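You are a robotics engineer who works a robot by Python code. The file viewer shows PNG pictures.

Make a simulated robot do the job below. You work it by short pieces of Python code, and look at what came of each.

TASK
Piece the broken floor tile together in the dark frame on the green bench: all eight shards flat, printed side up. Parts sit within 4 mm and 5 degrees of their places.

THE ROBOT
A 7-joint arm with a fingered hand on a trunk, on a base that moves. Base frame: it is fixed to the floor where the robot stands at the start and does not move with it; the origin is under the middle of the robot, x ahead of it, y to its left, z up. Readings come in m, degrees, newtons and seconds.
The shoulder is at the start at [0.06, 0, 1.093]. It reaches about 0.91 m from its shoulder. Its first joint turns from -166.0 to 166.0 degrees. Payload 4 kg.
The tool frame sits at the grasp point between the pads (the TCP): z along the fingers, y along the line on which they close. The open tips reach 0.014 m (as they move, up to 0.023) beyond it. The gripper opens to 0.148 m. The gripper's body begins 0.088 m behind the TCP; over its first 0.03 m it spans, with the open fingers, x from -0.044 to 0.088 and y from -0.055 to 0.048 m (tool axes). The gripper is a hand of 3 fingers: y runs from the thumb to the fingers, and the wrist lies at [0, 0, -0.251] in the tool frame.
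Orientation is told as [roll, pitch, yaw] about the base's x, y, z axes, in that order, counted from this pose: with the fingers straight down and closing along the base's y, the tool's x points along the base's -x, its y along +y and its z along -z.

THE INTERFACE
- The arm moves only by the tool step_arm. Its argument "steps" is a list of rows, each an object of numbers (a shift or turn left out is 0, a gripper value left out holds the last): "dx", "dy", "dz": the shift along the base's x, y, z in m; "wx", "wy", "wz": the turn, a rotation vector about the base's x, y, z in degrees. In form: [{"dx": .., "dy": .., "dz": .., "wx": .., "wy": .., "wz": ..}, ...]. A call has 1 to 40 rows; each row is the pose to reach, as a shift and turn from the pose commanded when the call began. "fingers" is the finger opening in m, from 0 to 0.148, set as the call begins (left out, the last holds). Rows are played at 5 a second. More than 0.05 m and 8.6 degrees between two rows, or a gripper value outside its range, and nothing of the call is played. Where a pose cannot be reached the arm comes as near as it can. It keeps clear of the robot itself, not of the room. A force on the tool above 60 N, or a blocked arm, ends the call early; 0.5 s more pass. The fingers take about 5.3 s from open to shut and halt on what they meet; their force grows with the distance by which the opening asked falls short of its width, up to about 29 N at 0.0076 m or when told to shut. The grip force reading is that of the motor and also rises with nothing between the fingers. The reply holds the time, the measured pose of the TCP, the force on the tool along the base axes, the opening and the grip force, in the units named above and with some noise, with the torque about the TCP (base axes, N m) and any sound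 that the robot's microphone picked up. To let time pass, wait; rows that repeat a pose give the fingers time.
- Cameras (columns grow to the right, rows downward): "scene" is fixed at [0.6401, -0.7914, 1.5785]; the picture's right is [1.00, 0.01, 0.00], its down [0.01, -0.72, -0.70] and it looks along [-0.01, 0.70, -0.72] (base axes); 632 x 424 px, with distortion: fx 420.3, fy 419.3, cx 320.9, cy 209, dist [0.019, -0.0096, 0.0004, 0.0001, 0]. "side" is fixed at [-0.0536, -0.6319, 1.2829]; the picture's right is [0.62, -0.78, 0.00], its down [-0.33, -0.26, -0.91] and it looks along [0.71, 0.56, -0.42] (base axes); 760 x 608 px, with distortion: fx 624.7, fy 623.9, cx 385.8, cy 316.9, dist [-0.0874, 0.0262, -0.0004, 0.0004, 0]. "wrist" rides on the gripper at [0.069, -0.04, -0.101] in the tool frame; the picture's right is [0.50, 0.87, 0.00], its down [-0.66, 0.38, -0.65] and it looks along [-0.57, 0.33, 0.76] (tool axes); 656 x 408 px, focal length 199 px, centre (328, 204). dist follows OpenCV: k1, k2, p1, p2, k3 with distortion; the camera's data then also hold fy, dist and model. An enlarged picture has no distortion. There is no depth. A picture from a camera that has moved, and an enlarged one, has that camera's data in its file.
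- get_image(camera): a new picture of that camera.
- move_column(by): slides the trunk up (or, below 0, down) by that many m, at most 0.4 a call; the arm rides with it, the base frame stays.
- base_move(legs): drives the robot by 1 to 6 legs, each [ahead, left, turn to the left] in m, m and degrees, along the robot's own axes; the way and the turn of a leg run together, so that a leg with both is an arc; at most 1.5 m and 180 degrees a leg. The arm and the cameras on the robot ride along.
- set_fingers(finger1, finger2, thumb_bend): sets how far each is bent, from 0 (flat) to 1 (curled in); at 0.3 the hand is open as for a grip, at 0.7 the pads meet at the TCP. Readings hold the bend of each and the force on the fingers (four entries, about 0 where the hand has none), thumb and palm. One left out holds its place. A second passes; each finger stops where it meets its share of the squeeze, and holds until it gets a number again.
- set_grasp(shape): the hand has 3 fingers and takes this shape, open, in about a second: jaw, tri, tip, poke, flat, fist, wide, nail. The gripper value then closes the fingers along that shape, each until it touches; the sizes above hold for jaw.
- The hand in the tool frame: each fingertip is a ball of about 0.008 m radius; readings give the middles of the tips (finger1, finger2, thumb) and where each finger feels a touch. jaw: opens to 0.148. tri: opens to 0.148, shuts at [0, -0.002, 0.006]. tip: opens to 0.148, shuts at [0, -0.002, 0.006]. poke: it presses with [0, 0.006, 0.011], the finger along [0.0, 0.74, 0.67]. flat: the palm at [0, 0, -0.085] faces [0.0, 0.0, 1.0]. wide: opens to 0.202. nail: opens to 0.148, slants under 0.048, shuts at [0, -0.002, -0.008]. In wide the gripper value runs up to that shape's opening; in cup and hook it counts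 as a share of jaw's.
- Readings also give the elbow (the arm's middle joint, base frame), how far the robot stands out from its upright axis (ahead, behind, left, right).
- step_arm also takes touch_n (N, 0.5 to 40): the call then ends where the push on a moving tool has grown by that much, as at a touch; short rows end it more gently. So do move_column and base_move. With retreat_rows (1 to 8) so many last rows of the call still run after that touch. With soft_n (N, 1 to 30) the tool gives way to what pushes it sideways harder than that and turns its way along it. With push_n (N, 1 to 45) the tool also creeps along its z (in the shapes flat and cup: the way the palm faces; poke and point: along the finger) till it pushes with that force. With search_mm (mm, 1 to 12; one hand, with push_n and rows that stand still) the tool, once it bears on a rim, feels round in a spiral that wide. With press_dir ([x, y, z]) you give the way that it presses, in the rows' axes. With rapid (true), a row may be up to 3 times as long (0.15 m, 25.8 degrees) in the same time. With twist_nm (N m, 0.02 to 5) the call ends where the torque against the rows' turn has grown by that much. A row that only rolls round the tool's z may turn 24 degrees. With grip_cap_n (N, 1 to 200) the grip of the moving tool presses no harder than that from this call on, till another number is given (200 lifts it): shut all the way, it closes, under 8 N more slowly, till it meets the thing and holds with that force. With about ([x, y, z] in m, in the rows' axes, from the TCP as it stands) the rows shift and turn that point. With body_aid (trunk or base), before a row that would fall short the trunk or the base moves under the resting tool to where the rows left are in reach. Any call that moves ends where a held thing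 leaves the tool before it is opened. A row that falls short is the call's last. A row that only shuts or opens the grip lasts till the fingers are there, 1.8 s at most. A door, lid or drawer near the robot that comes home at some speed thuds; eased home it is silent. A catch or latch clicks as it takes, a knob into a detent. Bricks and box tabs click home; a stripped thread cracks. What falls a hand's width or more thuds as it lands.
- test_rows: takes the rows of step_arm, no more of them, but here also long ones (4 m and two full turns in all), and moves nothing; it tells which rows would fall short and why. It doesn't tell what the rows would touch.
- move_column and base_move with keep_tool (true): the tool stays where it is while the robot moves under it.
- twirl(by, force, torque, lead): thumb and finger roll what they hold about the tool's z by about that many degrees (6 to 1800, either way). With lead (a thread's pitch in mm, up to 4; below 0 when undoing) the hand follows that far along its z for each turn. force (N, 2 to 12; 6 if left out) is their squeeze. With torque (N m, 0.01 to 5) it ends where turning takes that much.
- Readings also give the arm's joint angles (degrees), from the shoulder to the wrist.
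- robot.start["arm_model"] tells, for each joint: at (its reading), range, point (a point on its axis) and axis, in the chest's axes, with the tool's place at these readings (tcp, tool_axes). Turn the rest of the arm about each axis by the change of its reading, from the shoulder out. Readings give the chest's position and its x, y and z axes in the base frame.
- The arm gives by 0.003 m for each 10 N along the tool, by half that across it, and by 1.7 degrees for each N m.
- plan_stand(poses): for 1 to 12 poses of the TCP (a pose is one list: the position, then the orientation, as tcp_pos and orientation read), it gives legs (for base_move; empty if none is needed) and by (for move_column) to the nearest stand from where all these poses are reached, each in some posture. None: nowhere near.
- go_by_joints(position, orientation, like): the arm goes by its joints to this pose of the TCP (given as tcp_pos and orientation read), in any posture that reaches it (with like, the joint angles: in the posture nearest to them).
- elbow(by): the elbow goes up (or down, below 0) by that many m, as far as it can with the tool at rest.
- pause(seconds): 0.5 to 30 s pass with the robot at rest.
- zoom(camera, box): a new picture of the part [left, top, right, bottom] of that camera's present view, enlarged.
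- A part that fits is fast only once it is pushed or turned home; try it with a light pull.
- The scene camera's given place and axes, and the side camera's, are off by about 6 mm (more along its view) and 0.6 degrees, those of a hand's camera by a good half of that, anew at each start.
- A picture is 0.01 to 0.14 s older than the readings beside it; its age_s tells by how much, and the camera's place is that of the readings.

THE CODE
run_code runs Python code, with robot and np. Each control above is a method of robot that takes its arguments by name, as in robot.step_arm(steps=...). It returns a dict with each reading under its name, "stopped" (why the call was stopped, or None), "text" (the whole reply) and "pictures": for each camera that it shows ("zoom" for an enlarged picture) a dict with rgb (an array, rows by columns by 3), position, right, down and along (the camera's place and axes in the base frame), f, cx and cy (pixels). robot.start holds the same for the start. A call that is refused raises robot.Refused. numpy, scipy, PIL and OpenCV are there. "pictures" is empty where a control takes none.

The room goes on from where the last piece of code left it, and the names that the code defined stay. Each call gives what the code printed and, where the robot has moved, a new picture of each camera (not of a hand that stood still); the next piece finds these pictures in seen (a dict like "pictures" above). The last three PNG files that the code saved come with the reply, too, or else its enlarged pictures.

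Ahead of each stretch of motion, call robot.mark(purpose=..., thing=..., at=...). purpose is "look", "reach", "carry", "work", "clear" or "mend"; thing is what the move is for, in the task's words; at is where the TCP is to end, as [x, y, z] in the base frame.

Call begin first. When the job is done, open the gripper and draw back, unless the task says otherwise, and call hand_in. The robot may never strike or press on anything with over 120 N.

Request:
begin()

```text
The code runs in /workdir/runs/start0.
t: 0.0
tcp_pos: [0.3891, -0.0694, 1.1158]
orientation: [0.0, 0.1, 0.0]
contact_force: [-0.8, -0.1, 0.9]
wrist_torque: [0.01, 0.02, -0.02]
finger_gap: 0.1481
gripper_force: 0.0
shape: jaw
bend: [0.3, 0.3, 0.3]
finger forces: [0.0, 0.1, 0.0, 0.1, 0.1, 0.1]
fingertips: [[0.0711, 0.0405, 0.0053], [-0.071, 0.0409, 0.0052], [0.0005, -0.0817, 0.0055]]
joint angles: [-6.4, -3.3, -17.5, 111.0, -1.0, 72.1, -100.8]
elbow: [0.078, -0.0075, 1.4284]
trunk travel left (down, up): [-0.528, 0.062]
robot x, y, heading: [-0.0023, -0.001, 0.2]
stands out: [0.472, 0.285, 0.319, 0.261]
chest position: [-0.0007, -0.0003, 1.0919]
chest axes: [[1.0, 0.0, 0.0], [0.0, 1.0, -0.0001], [0.0, 0.0001, 1.0]]
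at 0 s; pictures: scene, wrist, side
```

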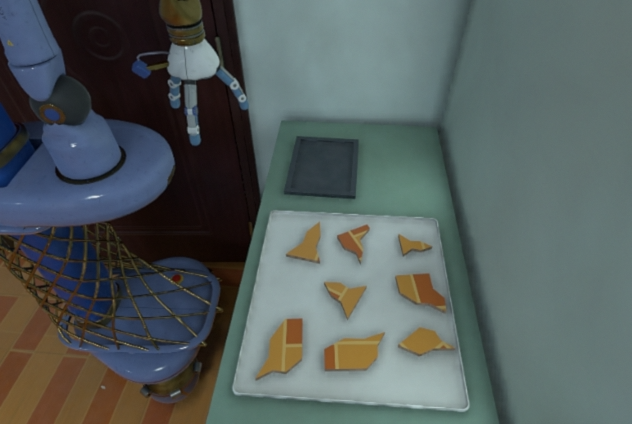

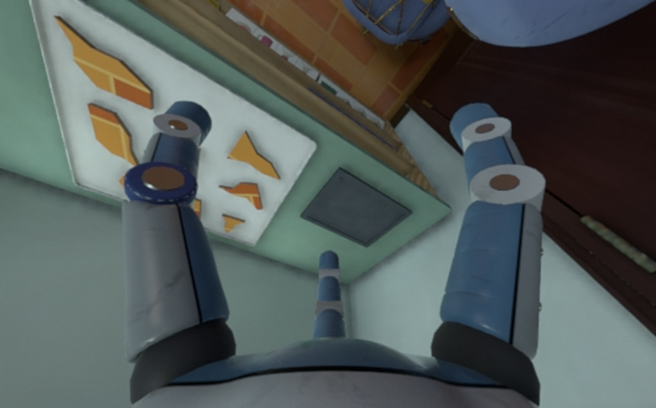

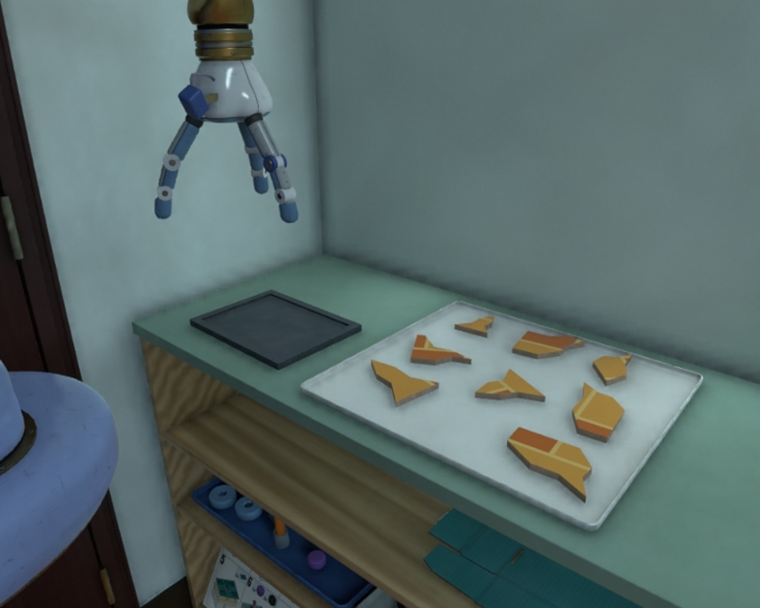

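```python
import cv2, json
from PIL import Image
print(robot.start.keys())
print(robot.start['arm_model'])
for k,v in robot.start['pictures'].items():
    print(k,{a:b for a,b in v.items() if a!='rgb'})
z1=robot.zoom(camera='scene',box=[220,195,480,420])
z2=robot.zoom(camera='side',box=[290,280,720,540])
z3=robot.zoom(camera='scene',box=[270,120,380,210])
for z in (z1,z2,z3):
    print(z['text']); v=z['pictures']['zoom']; print(v['rgb'].shape,{a:b for a,b in v.items() if a!='rgb'})
```

```text
dict_keys(['stopped', 'text', 't', 'tcp_pos', 'orientation', 'contact_force', 'wrist_torque', 'finger_gap', 'gripper_force', 'shape', 'bend', 'finger forces', 'fingertips', 'joint angles', 'elbow', 'trunk travel left (down, up)', 'robot x, y, heading', 'stands out', 'chest position', 'chest axes', 'pictures', 'arm_model'])
{'at': [-6.37, -3.3, -17.49, 111.04, -1.04, 72.12, -100.77], 'range': [[-164.0, 164.0], [-84.0, 118.0], [-147.0, 147.0], [2.0, 147.0], [-164.0, 164.0], [-115.0, 115.0], [-172.0, 172.0]], 'point': [[0.06, 0.0, -0.1617], [0.06, -0.0001, 0.0002], [0.0542, -0.0007, 0.101], [0.0765, -0.0093, 0.3382], [0.1841, -0.0304, 0.3412], [0.3897, -0.0696, 0.2737], [0.3897, -0.0695, 0.2037]], 'axis': [[0.0, 0.0001, -1.0], [-0.1109, 0.9938, 0.0], [-0.0572, -0.0064, 0.9983], [0.1924, 0.9812, 0.0173], [0.9349, -0.1779, -0.3071], [0.187, 0.9824, 0.0001], [-0.0001, 0.0001, -1.0]], 'slides': [False, False, False, False, False, False, False], 'tcp': [0.3897, -0.0695, 0.023], 'tool_axes': [[-1.0, 0.0001, 0.0001], [0.0001, 1.0, 0.0001], [-0.0001, 0.0001, -1.0]]}
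scene {'position': array([ 0.6401, -0.7914,  1.5785]), 'right': array([0.9999, 0.0146, 0.    ]), 'down': array([ 0.0104, -0.7156, -0.6984]), 'along': array([-0.0102,  0.6983, -0.7157]), 'f': 420.3, 'cx': 320.9, 'cy': 209.0, 'fy': 419.3, 'dist': array([ 0.019 , -0.0096,  0.0004,  0.0001,  0.    ]), 'model': 'radial', 'age_s': 0.106}
wrist {'position': array([ 0.3197, -0.1086,  1.217 ]), 'right': array([-4.999e-01,  8.661e-01,  8.000e-04]), 'down': array([0.6564, 0.3782, 0.6527]), 'along': array([ 0.565 ,  0.3268, -0.7576]), 'f': 198.7, 'cx': 328.0, 'cy': 204.0, 'age_s': 0.117}
side {'position': array([-0.0536, -0.6319,  1.2829]), 'right': array([ 0.6199, -0.7847,  0.    ]), 'down': array([-0.3269, -0.2582, -0.9091]), 'along': array([ 0.7134,  0.5636, -0.4165]), 'f': 624.7, 'cx': 385.8, 'cy': 316.9, 'fy': 623.9, 'dist': array([-0.0874,  0.0262, -0.0004,  0.0004,  0.    ]), 'model': 'radial', 'age_s': 0.106}
1.88 times; it has an f, cx and cy of its own
(421, 632, 3) {'position': array([ 0.6401, -0.7914,  1.5785]), 'right': array([0.9999, 0.0146, 0.    ]), 'down': array([ 0.0104, -0.7156, -0.6984]), 'along': array([-0.0102,  0.6983, -0.7157]), 'f': 788.6, 'cx': 261.6, 'cy': 26.2, 'age_s': 0.106}
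1.72 times; it has an f, cx and cy of its own
(607, 760, 3) {'position': array([-0.0536, -0.6319,  1.2829]), 'right': array([ 0.6199, -0.7847,  0.    ]), 'down': array([-0.3269, -0.2582, -0.9091]), 'along': array([ 0.7134,  0.5636, -0.4165]), 'f': 1072.1, 'cx': 166.7, 'cy': 137.3, 'age_s': 0.106}
4.67 times; it has an f, cx and cy of its own
(421, 632, 3) {'position': array([ 0.6401, -0.7914,  1.5785]), 'right': array([0.9999, 0.0146, 0.    ]), 'down': array([ 0.0104, -0.7156, -0.6984]), 'along': array([-0.0102,  0.6983, -0.7157]), 'f': 1963.8, 'cx': 296.7, 'cy': 416.7, 'age_s': 0.106}
at 0 s; pictures: 002_zoom.png, 003_zoom.png, 004_zoom.png
```

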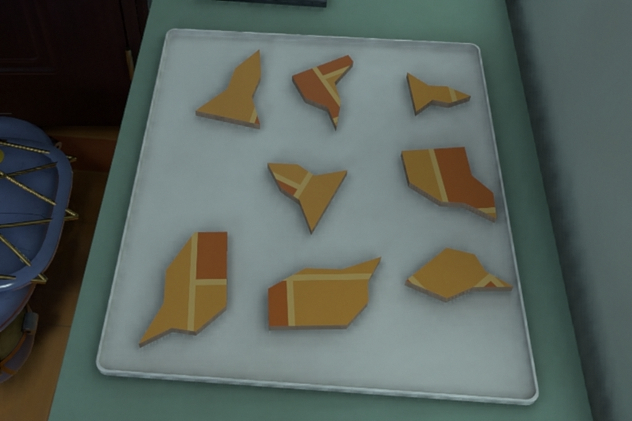

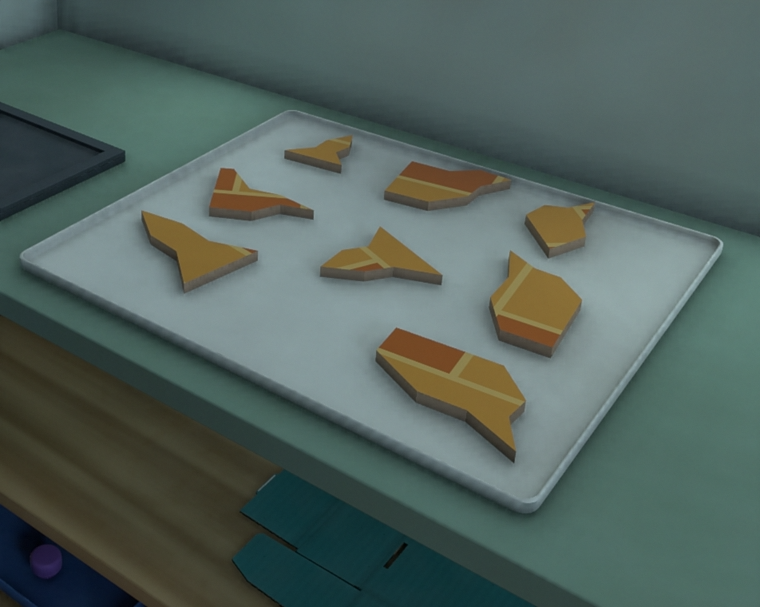

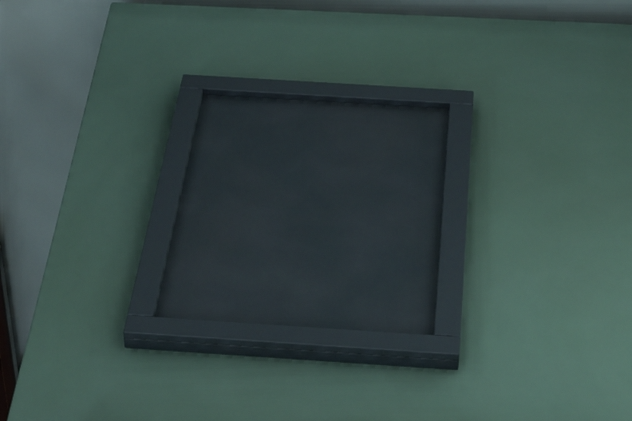

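```python
import os
def ray(c,u,v):
    x=(u-c['cx'])/c['f']; y=(v-c['cy'])/c.get('fy',c['f'])
    if 'dist' in c:
        p=cv2.undistortPoints(np.array([[[x,y]]],float),np.eye(3),np.array(c['dist']))[0,0]; x,y=p
    d=np.array(c['along'])+x*np.array(c['right'])+y*np.array(c['down'])
    return np.array(c['position']),d/np.linalg.norm(d)
def onz(c,u,v,z):
    o,d=ray(c,u,v); return o+d*(z-o[2])/d[2]
def proj(c,P):
    P=np.atleast_2d(P)-np.array(c['position'])
    zc=P@np.array(c['along']); x=P@np.array(c['right'])/zc; y=P@np.array(c['down'])/zc
    if 'dist' in c:
        k1,k2,p1,p2,k3=c['dist']; r2=x*x+y*y; s=1+k1*r2+k2*r2**2
        x,y=x*s+2*p1*x*y+p2*(r2+2*x*x), y*s+p1*(r2+2*y*y)+2*p2*x*y
    return np.stack([c['cx']+c['f']*x,c['cy']+c.get('fy',c['f'])*y],-1)
def tri(rays):
    A=np.zeros((3,3));b=np.zeros(3)
    for o,d in rays:
        M=np.eye(3)-np.outer(d,d);A+=M;b+=M@o
    P=np.linalg.solve(A,b)
    return P,[np.linalg.norm(np.cross(P-o,d)) for o,d in rays]
Z1=z1['pictures']['zoom'];Z2=z2['pictures']['zoom']
for a,b in [((259,50),(142,211)),((197,111),(184,283)),((227,232),(396,328)),((139,341),(515,453)),((381,257),(511,250)),((408,73),(285,152)),((347,170),(380,227))]:
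    print(tri([ray(Z1,*a),ray(Z2,*b)]))
print(os.listdir('.'))
```

```text
(array([ 0.62549976, -0.06978446,  0.79950764]), [np.float64(0.0045998061274117145), np.float64(0.004599806127411664)])
(array([ 0.54996344, -0.17661757,  0.80074481]), [np.float64(0.003841653588720949), np.float64(0.003841653588720844)])
(array([ 0.59565407, -0.34684231,  0.80463055]), [np.float64(0.003696021092867691), np.float64(0.0036960210928675043)])
(array([ 0.51482737, -0.47161468,  0.80717781]), [np.float64(0.0013923844183640192), np.float64(0.001392384418364184)])
(array([ 0.76167951, -0.37252977,  0.80501165]), [np.float64(0.005333170751616434), np.float64(0.005333170751616578)])
(array([ 0.82219008, -0.10331014,  0.79623371]), [np.float64(0.005847898605616696), np.float64(0.005847898605616676)])
(array([ 0.73219252, -0.26136305,  0.80222274]), [np.float64(0.004768224327064635), np.float64(0.004768224327064537)])
['now.json', '.link', '.new', '.mark', '.shown', 'printed.txt', 'pics']
at 0 s; pictures: none, as the robot has not moved
```

```python
def zoom(cam,box,n=1):
    ims=[]
    for i in range(n):
        v=robot.zoom(camera=cam,box=[int(round(b)) for b in box])['pictures']['zoom']; ims.append(v['rgb'].astype(np.float32))
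    v=dict(v); v['rgb']=np.mean(ims,0); v['cam']=cam; return v
def save(name,im): Image.fromarray(np.clip(im,0,255).astype(np.uint8)).save(name)
S0=robot.start['pictures']['scene'];D0=robot.start['pictures']['side']
names='ABCDEFGH'
sc_c=dict(A=(304,243),B=(354,243),C=(415,244),D=(346,299),E=(421,292),F=(279,349),G=(354,352),H=(427,342))
sd_c=dict(A=(405,382),B=(440,350),C=(475,326),D=(510,386),E=(548,345),F=(550,464),G=(598,412),H=(613,368))
ZS={};ZD={}
for n in names:
    u,v=sc_c[n]; ZS[n]=zoom('scene',[u-52,v-35,u+53,v+35],2)
    u,v=sd_c[n]; ZD[n]=zoom('side',[u-63,v-50,u+63,v+51],2)
print(ZS['A']['f']/420.3,ZD['A']['f']/624.7,ZS['A']['rgb'].shape,ZD['A']['rgb'].shape)
save('s1.png',np.vstack([np.hstack([ZS[n]['rgb'][:420] for n in r]) for r in ('AB','CD')])*1.4)
save('s2.png',np.vstack([np.hstack([ZS[n]['rgb'][:420] for n in r]) for r in ('EF','GH')])*1.4)
```

```text
6.008803235783963 5.968144709460541 (421, 632, 3) (607, 760, 3)
at 0 s; pictures: s1.png, s2.png
```

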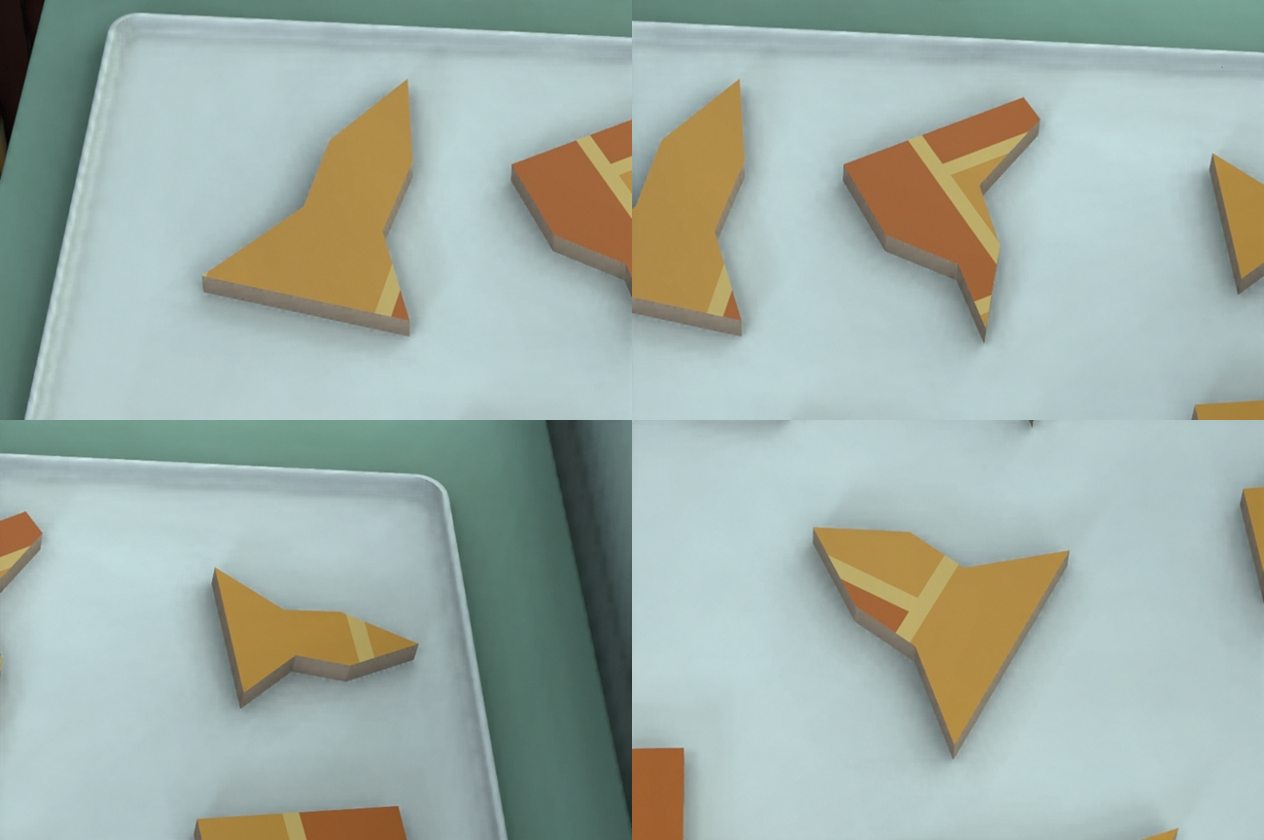

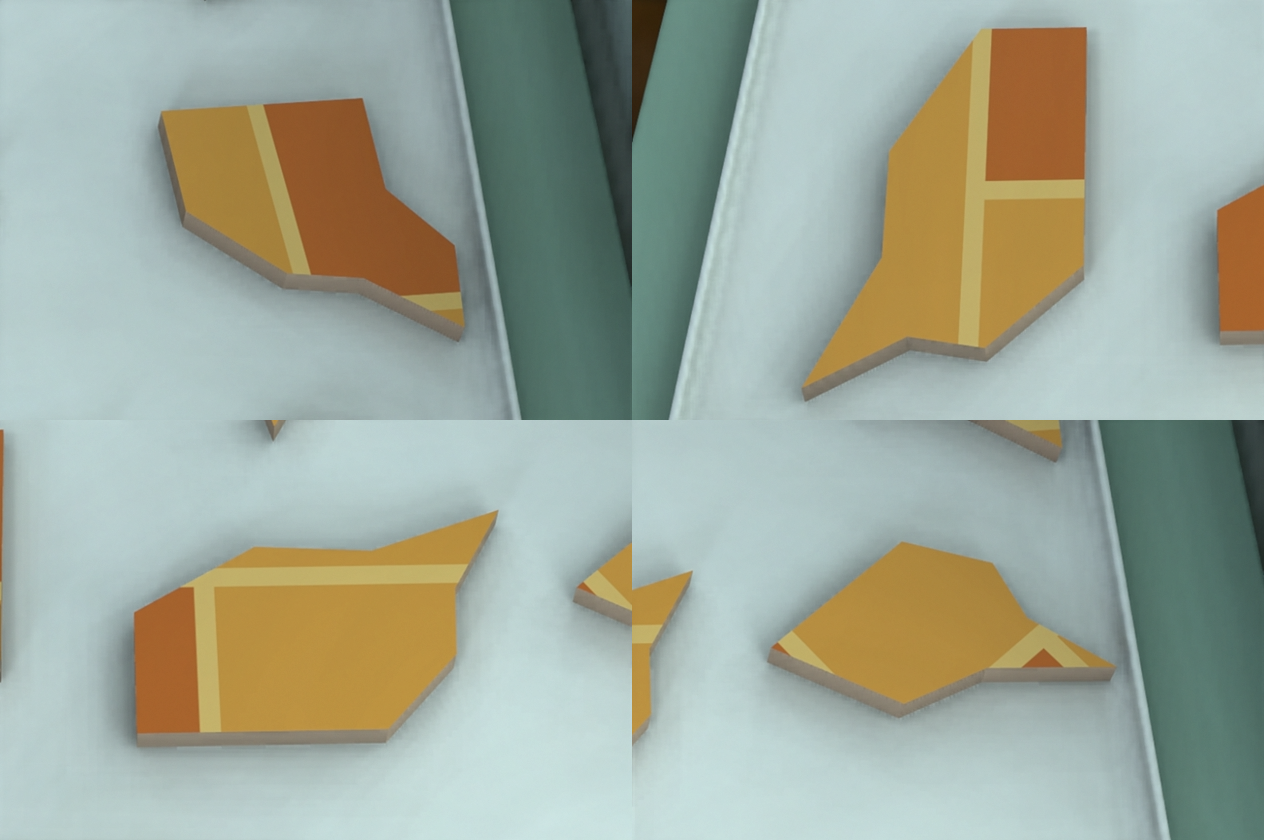

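```python
save('s1.png',np.vstack([np.hstack([ZD[n]['rgb'][:600] for n in r]) for r in ('AB','CD')])*1.4)
save('s2.png',np.vstack([np.hstack([ZD[n]['rgb'][:600] for n in r]) for r in ('EF','GH')])*1.4)
```

```text
at 0 s; pictures: s1.png, s2.png
```

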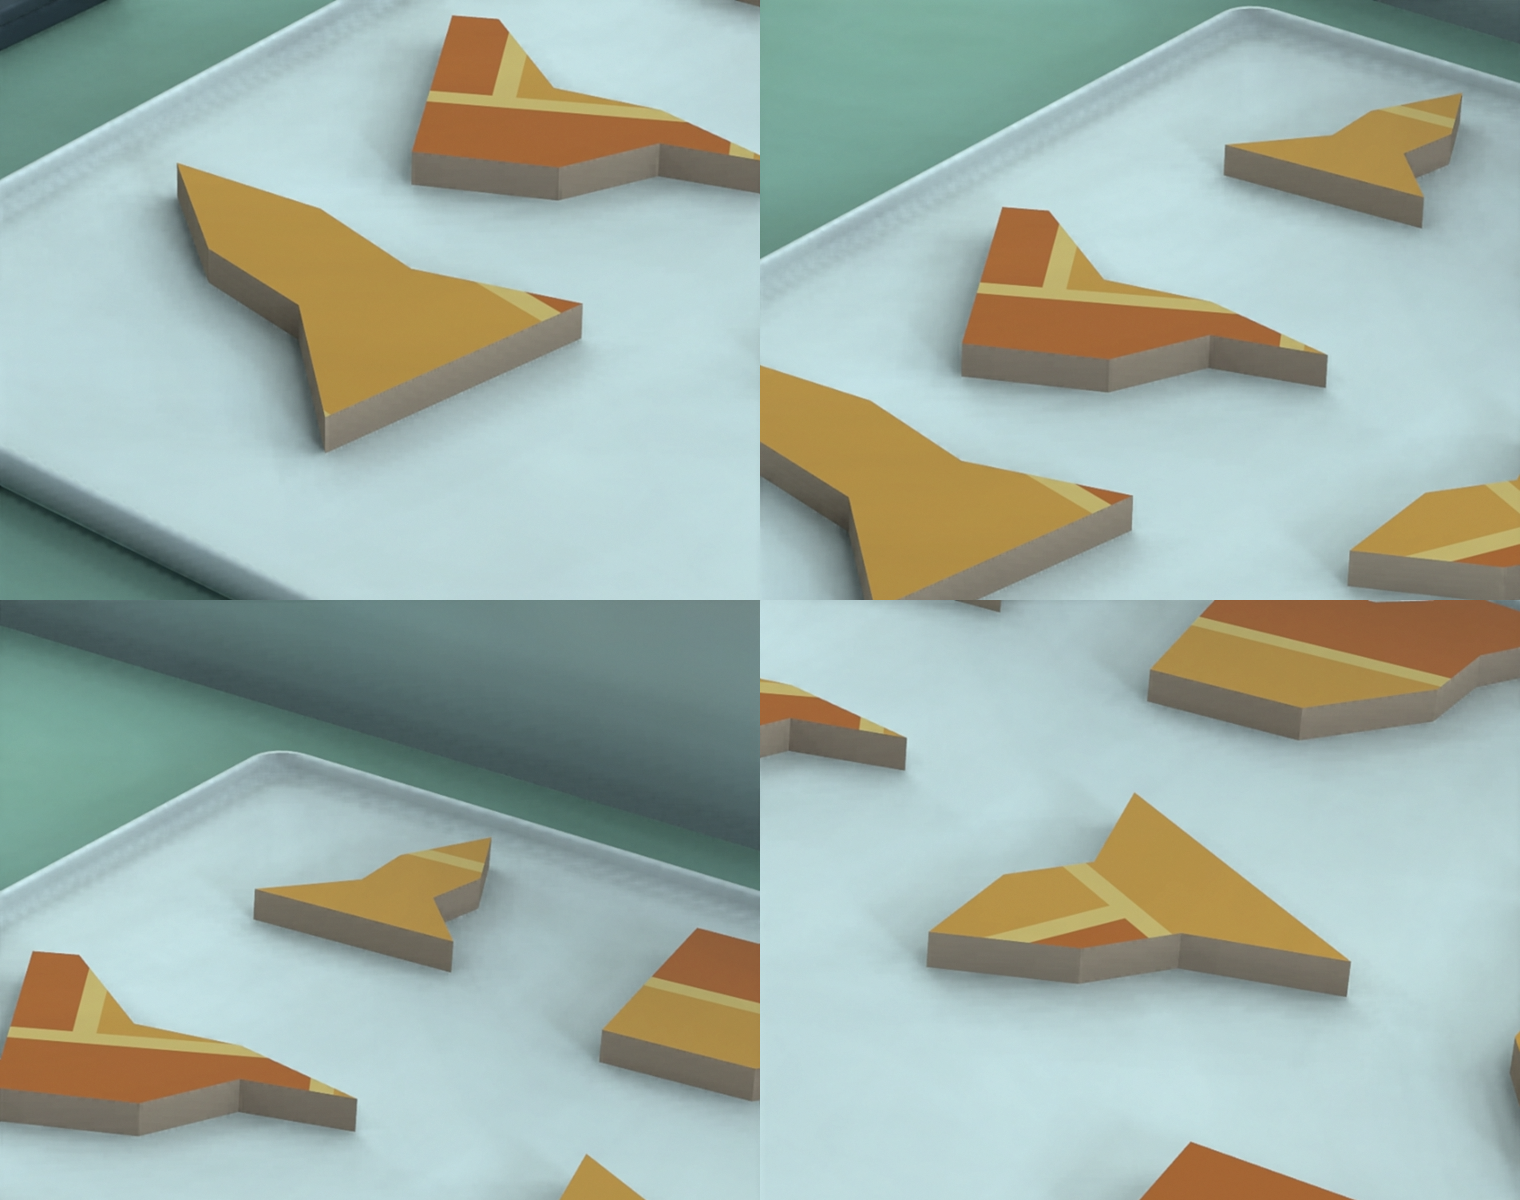

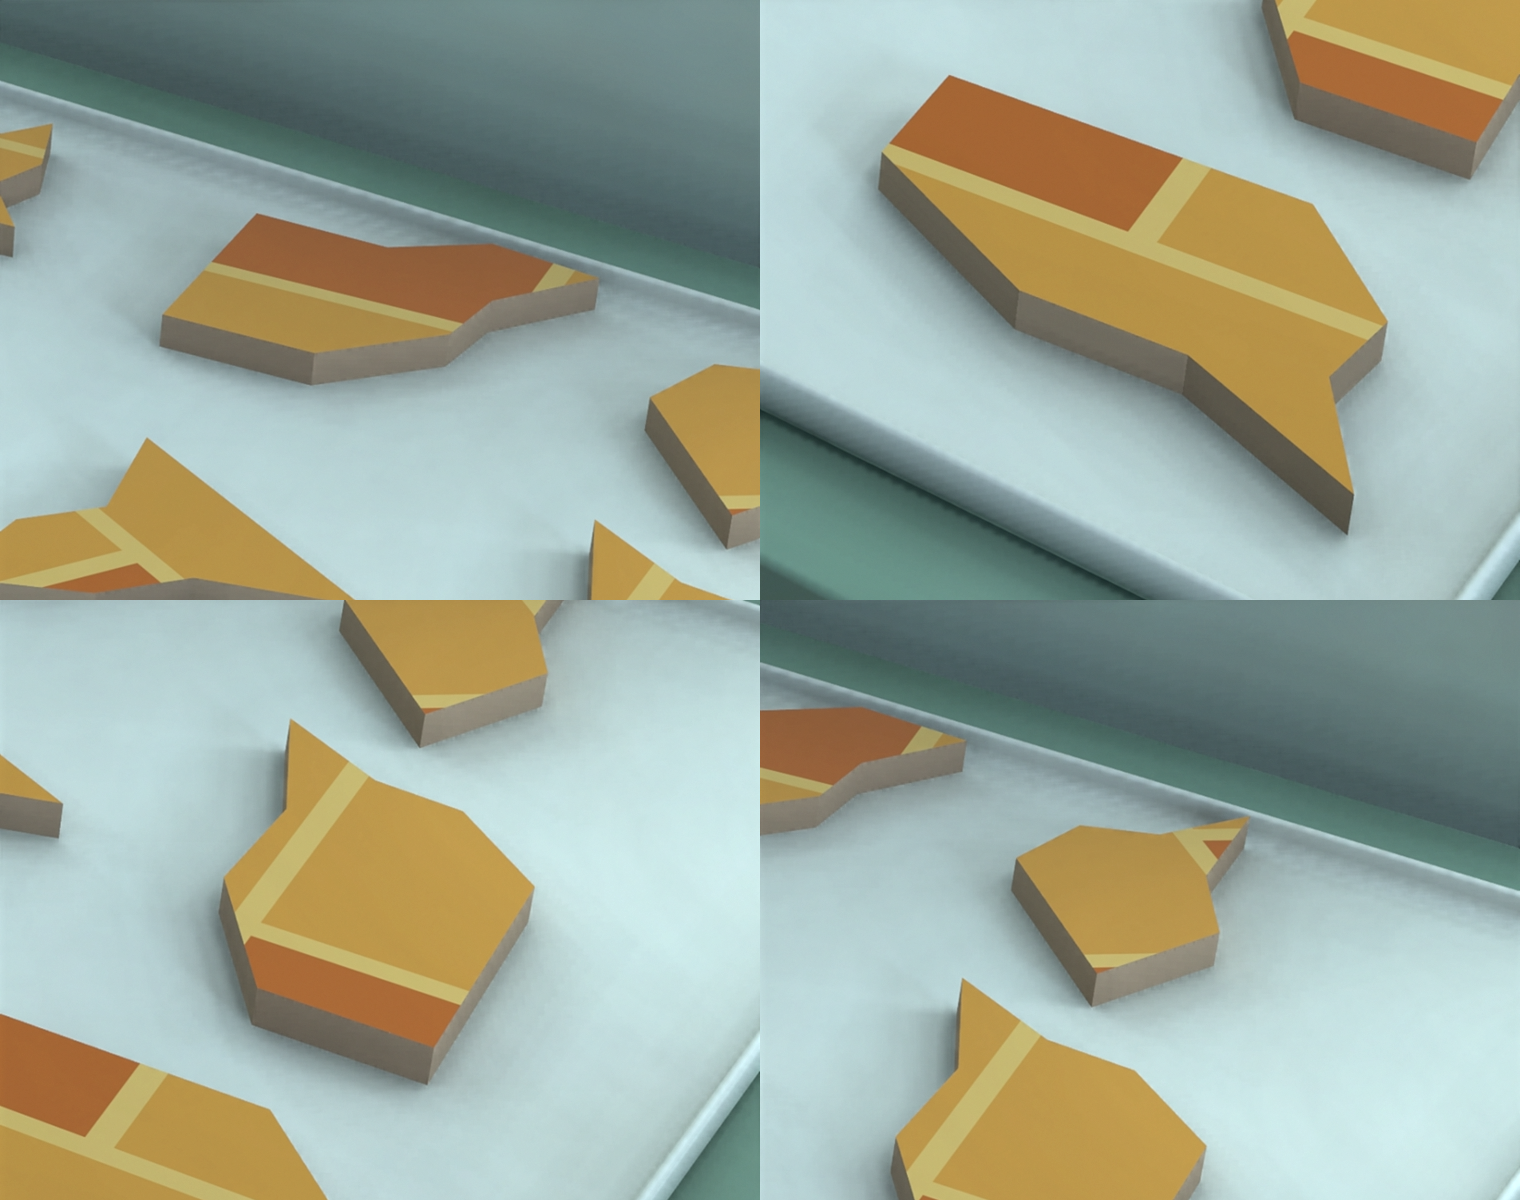

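```python
from scipy.ndimage import map_coordinates, gaussian_filter
from scipy.optimize import least_squares
from scipy.spatial.transform import Rotation as Rot
np.set_printoptions(precision=4,suppress=True,linewidth=160)
vs=dict(A=[(408,79),(412,163),(385,233),(410,320),(203,275),(303,207),(331,140)],
B=[(1024,97),(1040,119),(981,187),(1000,243),(985,328),(958,263),(886,234),(844,165)],
C=[(216,568),(282,609),(344,612),(418,644),(347,666),(295,656),(243,693)],
D=[(813,527),(909,532),(961,567),(1069,550),(954,744),(916,646),(855,606)],
E=[(162,111),(363,98),(386,189),(455,245),(464,327),(363,279),(287,273),(186,212)],
F=[(980,29),(1087,27),(1084,265),(986,348),(908,337),(803,388),(882,258),(889,152)],
G=[(135,612),(253,547),(373,550),(498,510),(456,588),(456,654),(387,729),(137,733)],
H=[(902,542),(993,563),(1029,619),(1116,667),(985,668),(902,703),(770,647)])
vd=dict(A=[(177,163),(321,208),(411,268),(582,303),(326,416),(299,304),(209,249)],
B=[(1002,207),(1049,210),(1104,279),(1211,301),(1327,355),(1211,335),(1109,359),(963,344)],
C=[(255,889),(362,879),(401,855),(491,837),(480,878),(434,898),(453,940)],
D=[(929,932),(1004,874),(1094,862),(1134,793),(1351,961),(1181,933),(1080,948)],
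E=[(163,315),(257,213),(388,247),(493,243),(598,279),(492,301),(449,334),(314,352)],
F=[(881,152),(949,75),(1312,203),(1387,322),(1329,376),(1354,493),(1188,354),(1019,290)],
G=[(255,988),(224,877),(286,808),(290,718),(374,779),(463,810),(535,887),(433,1046)],
H=[(1016,858),(1079,825),(1162,834),(1249,817),(1206,875),(1219,932),(1096,973)])
for i,n in enumerate(names):
    o=np.array([i%2,(i//2)%2])
    vs[n]=np.array(vs[n],float)-o*[632,420]; vd[n]=np.array(vd[n],float)-o*[760,600]
def orange(rgb): return rgb[...,0].astype(float)-rgb[...,2]
def edge_pts(F,a,b,w=5,trim=0.12,step=2.):
    L=np.linalg.norm(b-a); t=(b-a)/L; nn=np.array([-t[1],t[0]])
    ss=np.arange(max(trim*L,4),L-max(trim*L,4),step); oo=np.arange(-w,w+.01,.25)
    P=a+ss[:,None,None]*t+oo[None,:,None]*nn
    if F.ndim==2: F=F[...,None]
    g=0
    for k in range(F.shape[2]):
        val=map_coordinates(F[...,k],[P[...,1],P[...,0]],order=1,mode='nearest')
        val=gaussian_filter(val,(1,2.5)); g=g+np.gradient(val,axis=1)**2
    g=np.sqrt(g); g=np.clip(g-0.6*g.max(1,keepdims=True),0,None)
    off=(g*oo).sum(1)/g.sum(1)
    return a+ss[:,None]*t+off[:,None]*nn
def refine(F,V,w=5):
    L=[]
    for i in range(len(V)):
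        p=edge_pts(F,V[i],V[(i+1)%len(V)],w)
        vx,vy,x0,y0=cv2.fitLine(p.astype(np.float32),cv2.DIST_HUBER,0.5,.001,.001).ravel()
        L.append(np.array([-vy,vx,vy*x0-vx*y0],float))
    out=[]
    for i in range(len(V)):
        q=np.cross(L[i-1],L[i]); out.append(q[:2]/q[2])
    return np.array(out)
VS={n:refine(orange(ZS[n]['rgb']),vs[n]) for n in names}
VD={n:refine(orange(ZD[n]['rgb']),vd[n]) for n in names}
for n in names: print(n,np.abs(VS[n]-vs[n]).max(),np.abs(VD[n]-vd[n]).max())
FS=zoom('scene',[270,132,375,202],4)
FD=zoom('side',[180,255,370,405],4)
HS=zoom('scene',[150,65,275,150],2); HD=zoom('side',[140,110,320,240],2)
save('s1.png',cv2.resize(FS['rgb'],None,fx=2,fy=2,interpolation=cv2.INTER_CUBIC)*2.5)
save('s2.png',cv2.resize(FD['rgb'],None,fx=2,fy=2,interpolation=cv2.INTER_CUBIC)*2.5)
save('s3.png',np.hstack([np.pad(HS['rgb'],((0,607-421),(0,0),(0,0))),HD['rgb']])*1.5)
```

```text
A 3.072375138629866 1.3979733676751493
B 2.1861052754317427 1.6167494595238168
C 3.709289451004338 1.5006210892267404
D 2.5336918710710847 1.0559750344884264
E 1.5508345582309744 1.3255022939840728
F 2.1354569775305663 1.0433543298547079
G 1.8728016800656064 1.6947152358677613
H 2.4631817851017104 3.5956614523641974
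at 0 s; pictures: s1.png, s2.png, s3.png
```

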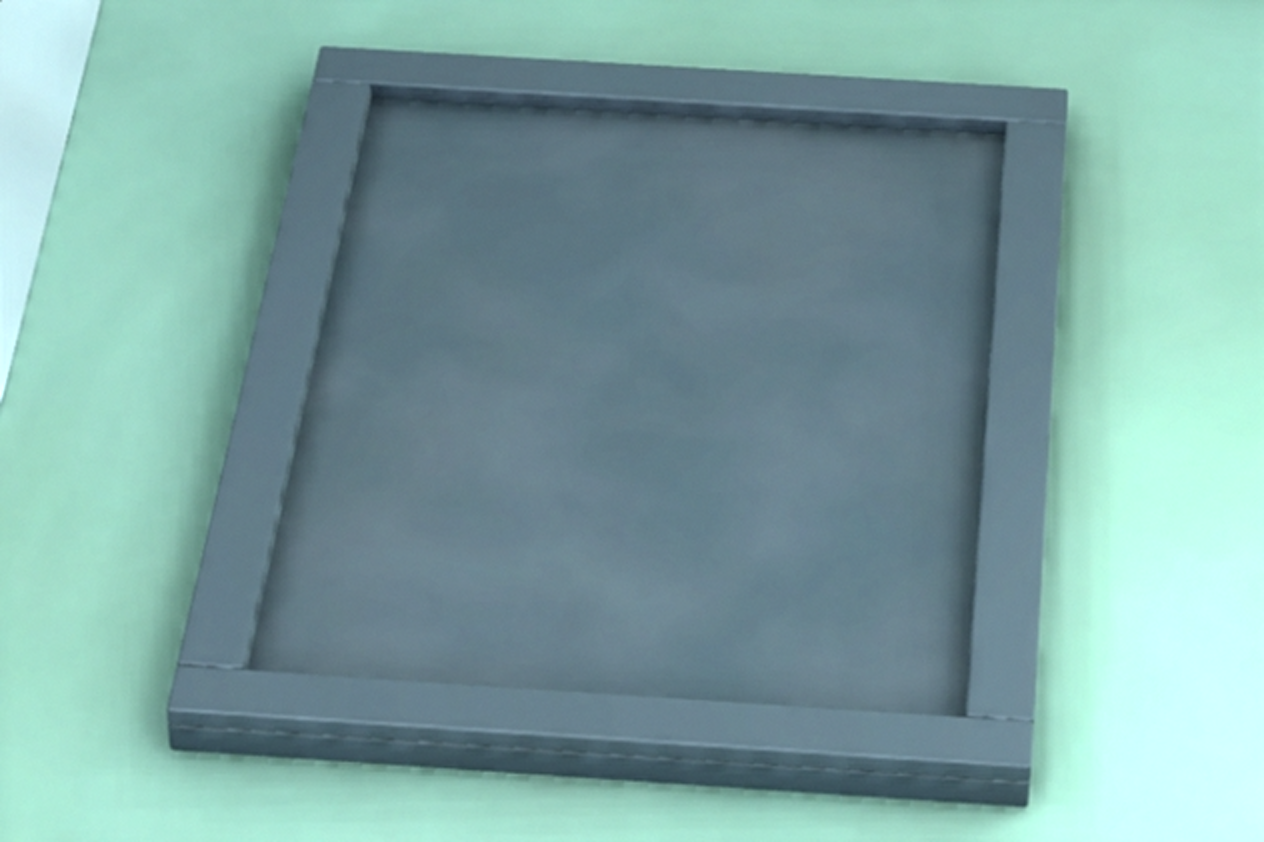

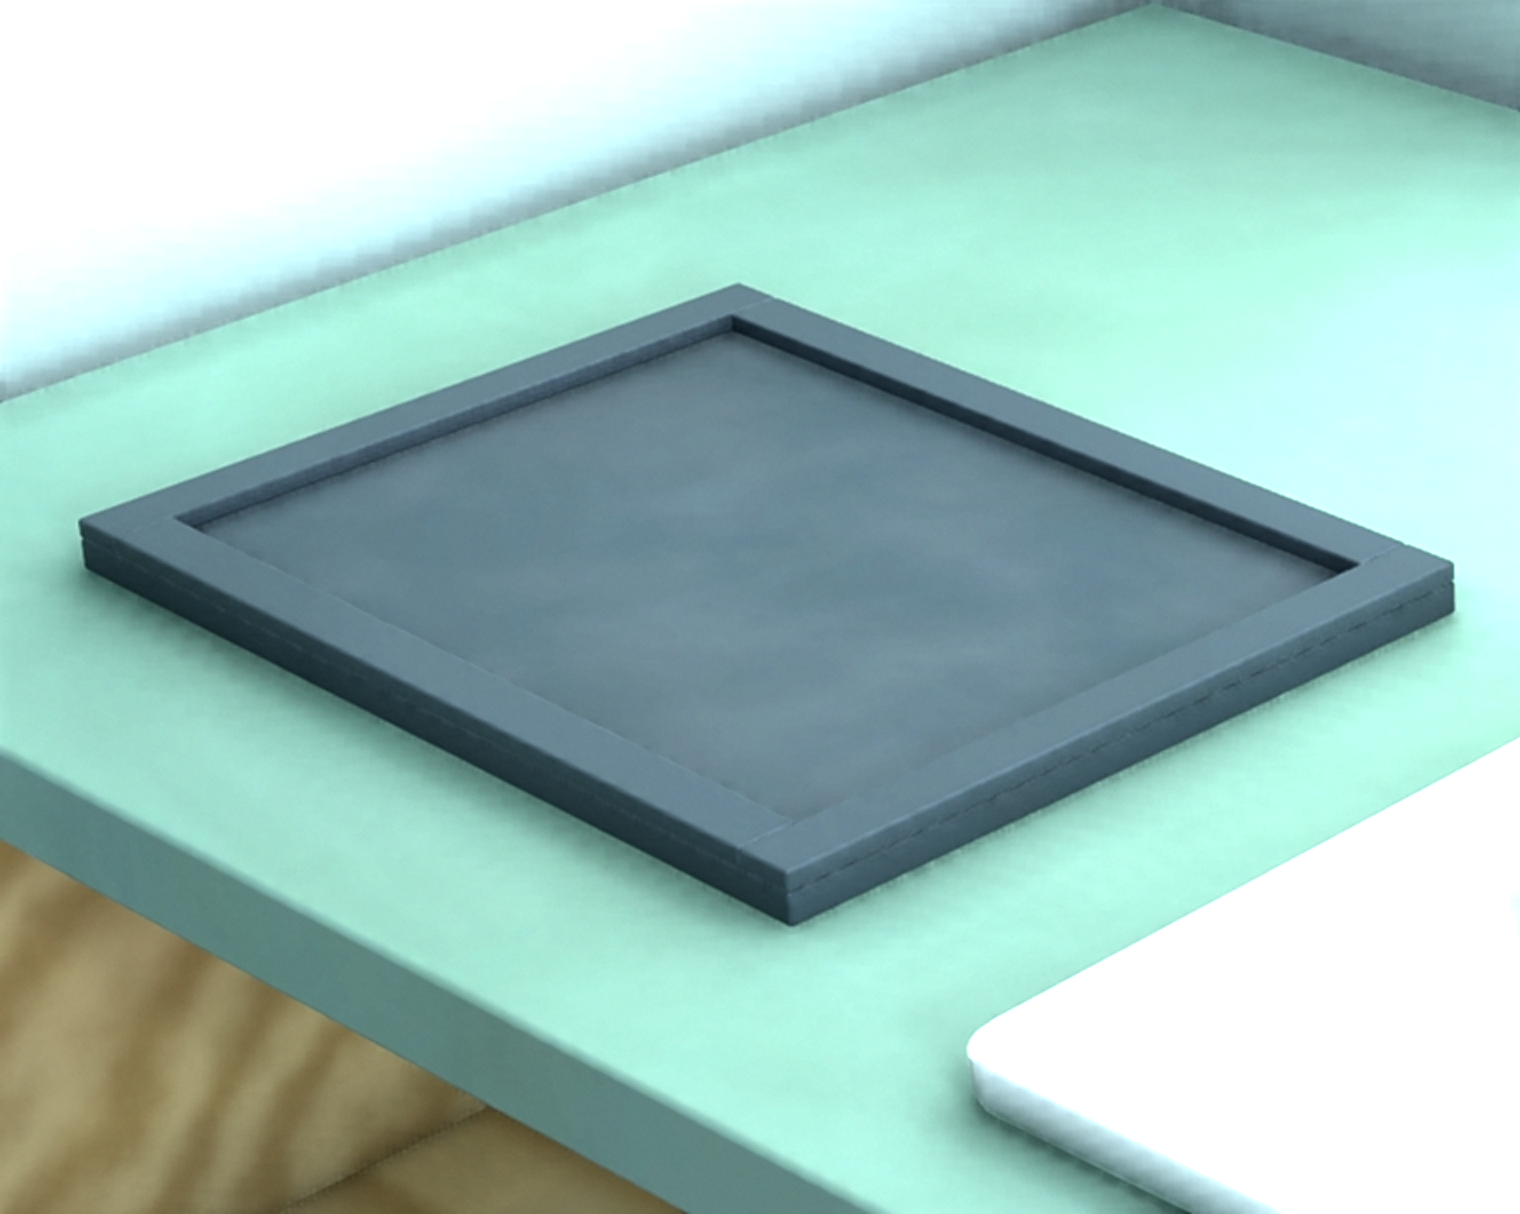

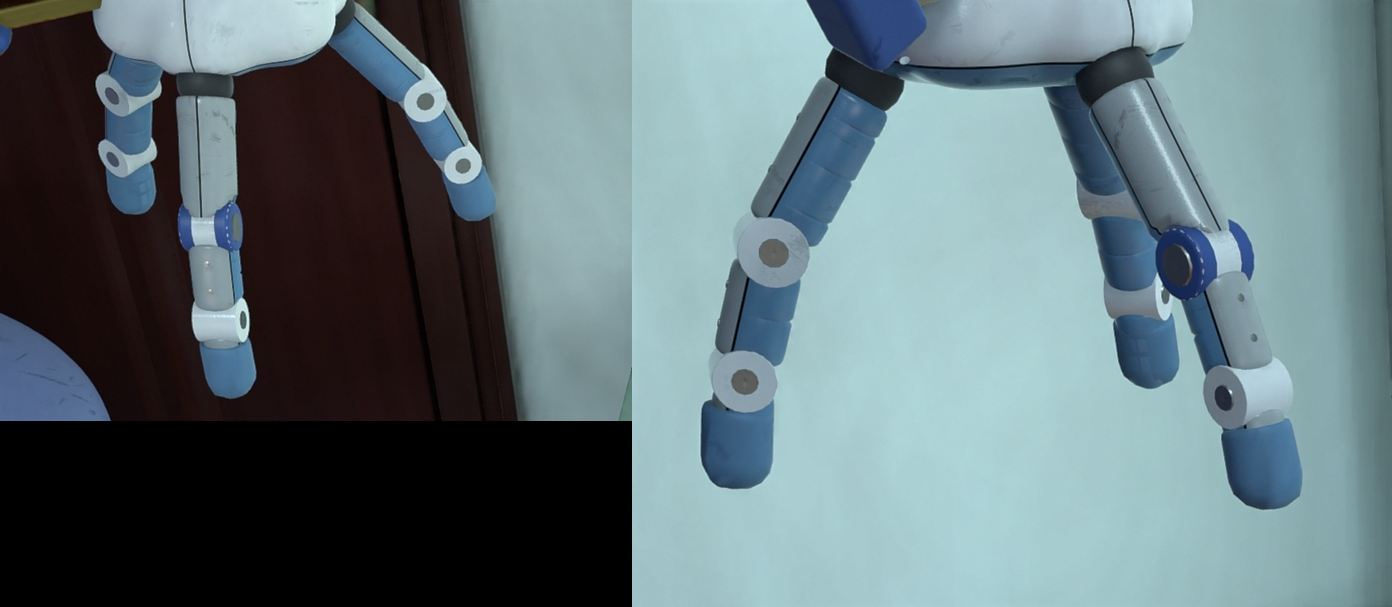

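```python
W1=zoom('wrist',[40,5,200,115],2);W2=zoom('wrist',[170,120,350,240],2);W3=zoom('wrist',[285,160,430,250],2)
save('s1.png',np.vstack([W1['rgb'],W2['rgb'],W3['rgb']])*1.5)
print(W1['rgb'].shape,W1['position'],W2['position'],W3['position'],W1['along'],W2['along'],W3['along'])
r=robot.get_image(camera='wrist'); print(r.keys(), r['text'])
```

```text
(408, 656, 3) [ 0.3197 -0.1086  1.217 ] [ 0.3197 -0.1086  1.217 ] [ 0.3197 -0.1086  1.217 ] [ 0.565   0.3268 -0.7576] [ 0.565   0.3268 -0.7576] [ 0.565   0.3268 -0.7576]
dict_keys(['stopped', 'text', 'taken', 'pictures']) taken
at 0 s; pictures: s1.png
```

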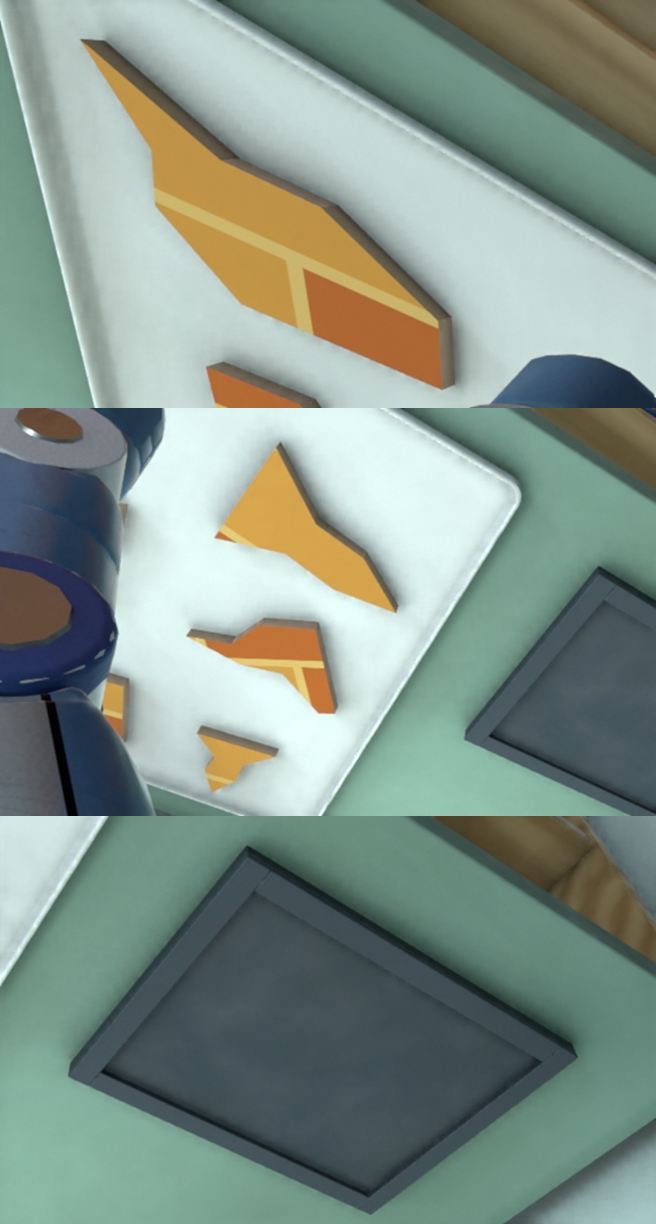

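```python
def corr(c,cal):
    c=dict(c); p=cal[c['cam']]
    A=np.array([c['right'],c['down'],c['along']]).T
    U,_,Vt=np.linalg.svd(A);A=U@Vt
    c['position']=np.array(c['position'])+A@p[:3]
    A=A@Rot.from_rotvec(p[3:]).as_matrix()
    c['right'],c['down'],c['along']=A.T
    return c
P0={n:np.array([onz(ZS[n],*p,0.80)[:2] for p in VS[n]]) for n in names}
for n in names:
    Q=np.array([onz(ZD[n],*p,0.80)[:2] for p in VD[n]]); Q=Q-Q.mean(0)+P0[n].mean(0)
    k=min(range(len(Q)),key=lambda k:np.abs(np.roll(Q,k,0)-P0[n]).sum()); VD[n]=np.roll(VD[n],k,0)
R0=np.diag([-1.,1,-1])
def toolR(o): return Rot.from_euler('xyz',o,degrees=True).as_matrix()@R0
def tips_world(r): return np.array(r['tcp_pos'])+np.array(r['fingertips'])@toolR(r['orientation']).T
# observations: (camera, key, pixel array, sigma px)
OBS=[]
for n in names: OBS+=[(ZS[n],n,VS[n],1.),(ZD[n],n,VD[n],1.)]
def match(c,n,V):
    V=refine(orange(c['rgb']),np.array(V,float),3)
    Q=np.array([onz(c,*p,0.80)[:2] for p in V]); Q=Q-Q.mean(0)+P0[n].mean(0)
    return V[[np.argmin(np.linalg.norm(Q-p,axis=1)) for p in P0[n]]]
OBS.append((W1,'F',match(W1,'F',[(80,39),(220,159),(324,207),(440,321),(442,389),(241,303),(155,205),(151,150)]),1.))
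OBS.append((W2,'A',match(W2,'A',np.array([(278,447),(316,523),(362,554),(394,611),(334,589),(285,553),(215,538)])-[0,408]),1.))
fo_s=(np.array([(321,46),(1068,89),(1031,768),(168,709)])+.5)/2-.5; fi_s=(np.array([(371,85),(1006,122),(967,715),(248,668)])+.5)/2-.5
fo_d=(np.array([(78,521),(739,283),(1455,564),(788,874)])+.5)/2-.5; fi_d=(np.array([(176,517),(733,315),(1361,565),(794,821)])+.5)/2-.5
fi_w=np.array([(541,1061),(369,1196),(102,1073),(257,891)])-[0,816.]
OBS+=[(FS,'fo',fo_s,.7),(FS,'fi',fi_s,.7),(FD,'fo',fo_d,.7),(FD,'fi',fi_d,.7),(W3,'fi',fi_w,1.5)]
FIX={'tips0':tips_world(robot.start)}
OBS+=[(HS,'tips0',np.array([(131,193),(474,200),(229,371.)]),4),(HD,'tips0',np.array([(737-632,456),(1147-632,360),(1264-632,475.)]),5)]
def R2(t): return np.array([[np.cos(t),-np.sin(t)],[np.sin(t),np.cos(t)]])
SQ=np.array([(-1,1),(1,1),(1,-1),(-1,-1)])/2
def unpack(x):
    cal=dict(scene=x[:6],side=x[6:12],wrist=x[12:18]); zt=x[18]; fr=x[19:26]; i=26; P=dict(FIX)
    for n in names:
        m=len(P0[n]); P[n]=np.c_[x[i:i+2*m].reshape(m,2),np.full(m,zt)]; i+=2*m
    P['fi']=np.c_[fr[:2]+(SQ*fr[3:5])@R2(fr[2]).T,np.full(4,fr[6])]
    P['fo']=np.c_[fr[:2]+(SQ*(fr[3:5]+2*fr[5]))@R2(fr[2]).T,np.full(4,fr[6])]
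    return cal,zt,fr,P
ZPRI=[]
def resid(x):
    cal,zt,fr,P=unpack(x); r=[]
    for c,k,uv,s in OBS: r.append(np.nan_to_num((proj(corr(c,cal),P[k])-uv).ravel()/s))
    for k,s in (('scene',1),('side',1),('wrist',.55)): r.append(cal[k]/(s*np.array([.004,.004,.007,.007,.007,.007])))
    for z,s in ZPRI: r.append([(zt-z)/s])
    return np.concatenate(r)
X=np.r_[np.zeros(18),.8,.64,.13,0,.17,.17,.014,.8,np.concatenate([P0[n].ravel() for n in names])]
def ba():
    global X,CAL,ZT,FR,PW
    s=least_squares(resid,X,x_scale=.001,loss='soft_l1',f_scale=2); X=s.x; CAL,ZT,FR,PW=unpack(X)
    sd=np.sqrt(np.diag(np.linalg.inv(s.jac.T@s.jac)))
    print(CAL,'\nzt',ZT,'fr',FR,'\nsd',sd[18:28])
    print([(c['cam'],k,round(float(np.sqrt(np.nanmean((proj(corr(c,CAL),PW[k])-uv)**2))),1)) for c,k,uv,s in OBS])
ba()
```

```text
{'scene': array([-0.0009, -0.0029,  0.0016,  0.0055, -0.0073, -0.0115]), 'side': array([-0.0062, -0.0024, -0.0017,  0.0008,  0.009 ,  0.0049]), 'wrist': array([-0.0022,  0.0023,  0.003 , -0.0003, -0.0015, -0.0048])} 
zt 0.8126960608288362 fr [ 0.6236  0.1545 -0.0667  0.1621  0.2218  0.0153  0.8109] 
sd [0.0018 0.0018 0.0022 0.0029 0.0009 0.0013 0.0002 0.0018 0.0016 0.0015]
[('scene', 'A', 0.2), ('side', 'A', 0.1), ('scene', 'B', 0.3), ('side', 'B', 0.2), ('scene', 'C', 0.1), ('side', 'C', 0.1), ('scene', 'D', 0.1), ('side', 'D', 0.1), ('scene', 'E', 0.1), ('side', 'E', 0.1), ('scene', 'F', 0.2), ('side', 'F', 0.1), ('scene', 'G', 0.1), ('side', 'G', 0.1), ('scene', 'H', 0.1), ('side', 'H', 0.1), ('wrist', 'F', 0.3), ('wrist', 'A', 0.4), ('scene', 'fo', 0.3), ('scene', 'fi', 0.4), ('side', 'fo', 0.5), ('side', 'fi', 0.8), ('wrist', 'fi', 1.1), ('scene', 'tips0', 1.8), ('side', 'tips0', 2.3)]
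at 0 s; pictures: none, as the robot has not moved
```

```python
def ortho(c,x0,x1,y0,y1,z,res):
    xs=np.arange(x0,x1,res); ys=np.arange(y1,y0,-res); XX,YY=np.meshgrid(xs,ys)
    uv=proj(corr(c,CAL),np.c_[XX.ravel(),YY.ravel(),np.full(XX.size,z)]).reshape(*XX.shape,2).astype(np.float32)
    return cv2.remap(c['rgb'].astype(np.float32),uv[...,0],uv[...,1],cv2.INTER_CUBIC)
def area_c(P):
    x,y=P.T; cr=x*np.roll(y,-1)-np.roll(x,-1)*y; A=cr.sum()/2
    return A,np.array([((x+np.roll(x,-1))*cr).sum(),((y+np.roll(y,-1))*cr).sum()])/(6*A)
tot=0
for n in names:
    P=PW[n][:,:2]; E=np.roll(P,-1,0)-P; a=np.degrees(np.arctan2(E[:,1],E[:,0])); inter=180+((a-np.roll(a,1)+180)%360-180)
    A,c=area_c(P); tot+=A
    print(n,c,round(A*1e6),'len',np.round(np.linalg.norm(E,axis=1)*1e3,1),'ang',np.round(inter))
print(tot)
```

```text
A [ 0.5947 -0.1492] -4462 len [45.3 38.3 45.2 83.  51.7 36.1 46.7] ang [ 45. 159. 212.  61.  58. 213. 152.]
B [ 0.7026 -0.131 ] -3786 len [13.5 44.8 31.1 41.7 32.4 31.1 39.6 83.7] ang [ 90. 117. 229. 158.  27. 226. 141.  93.]
C [ 0.8385 -0.1434] -1969 len [33.2 22.5 32.5 30.7 21.1 29.7 64.5] ang [ 45. 220. 152.  51. 145. 233.  53.]
D [ 0.6794 -0.287 ] -3415 len [35.2 24.5 39.2 90.6 40.3 26.7 36.4] ang [ 63. 144. 230.  49.  47. 214. 153.]
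E [ 0.8404 -0.268 ] -5789 len [75.6 39.9 31.  32.9 36.9 26.5 41.  43.6] ang [ 90.  87. 219. 134.  64. 208. 146. 133.]
F [ 0.5615 -0.406 ] -6235 len [35.5 83.7 39.7 24.3 34.9 46.5 36.3 52. ] ang [122.  90. 131. 129. 216.  36. 208. 148.]
G [ 0.6918 -0.4162] -5800 len [45.4 38.3 45.5 32.6 22.1 33.8 77.9 39.6] ang [119. 148. 201.  40. 207. 140. 135.  90.]
H [ 0.831  -0.3885] -3127 len [29.8 20.7 30.7 41.8 31.1 44.2 61.6] ang [127. 127. 215.  35. 202. 132.  63.]
-0.0345835279530739
at 0 s; pictures: none, as the robot has not moved
```

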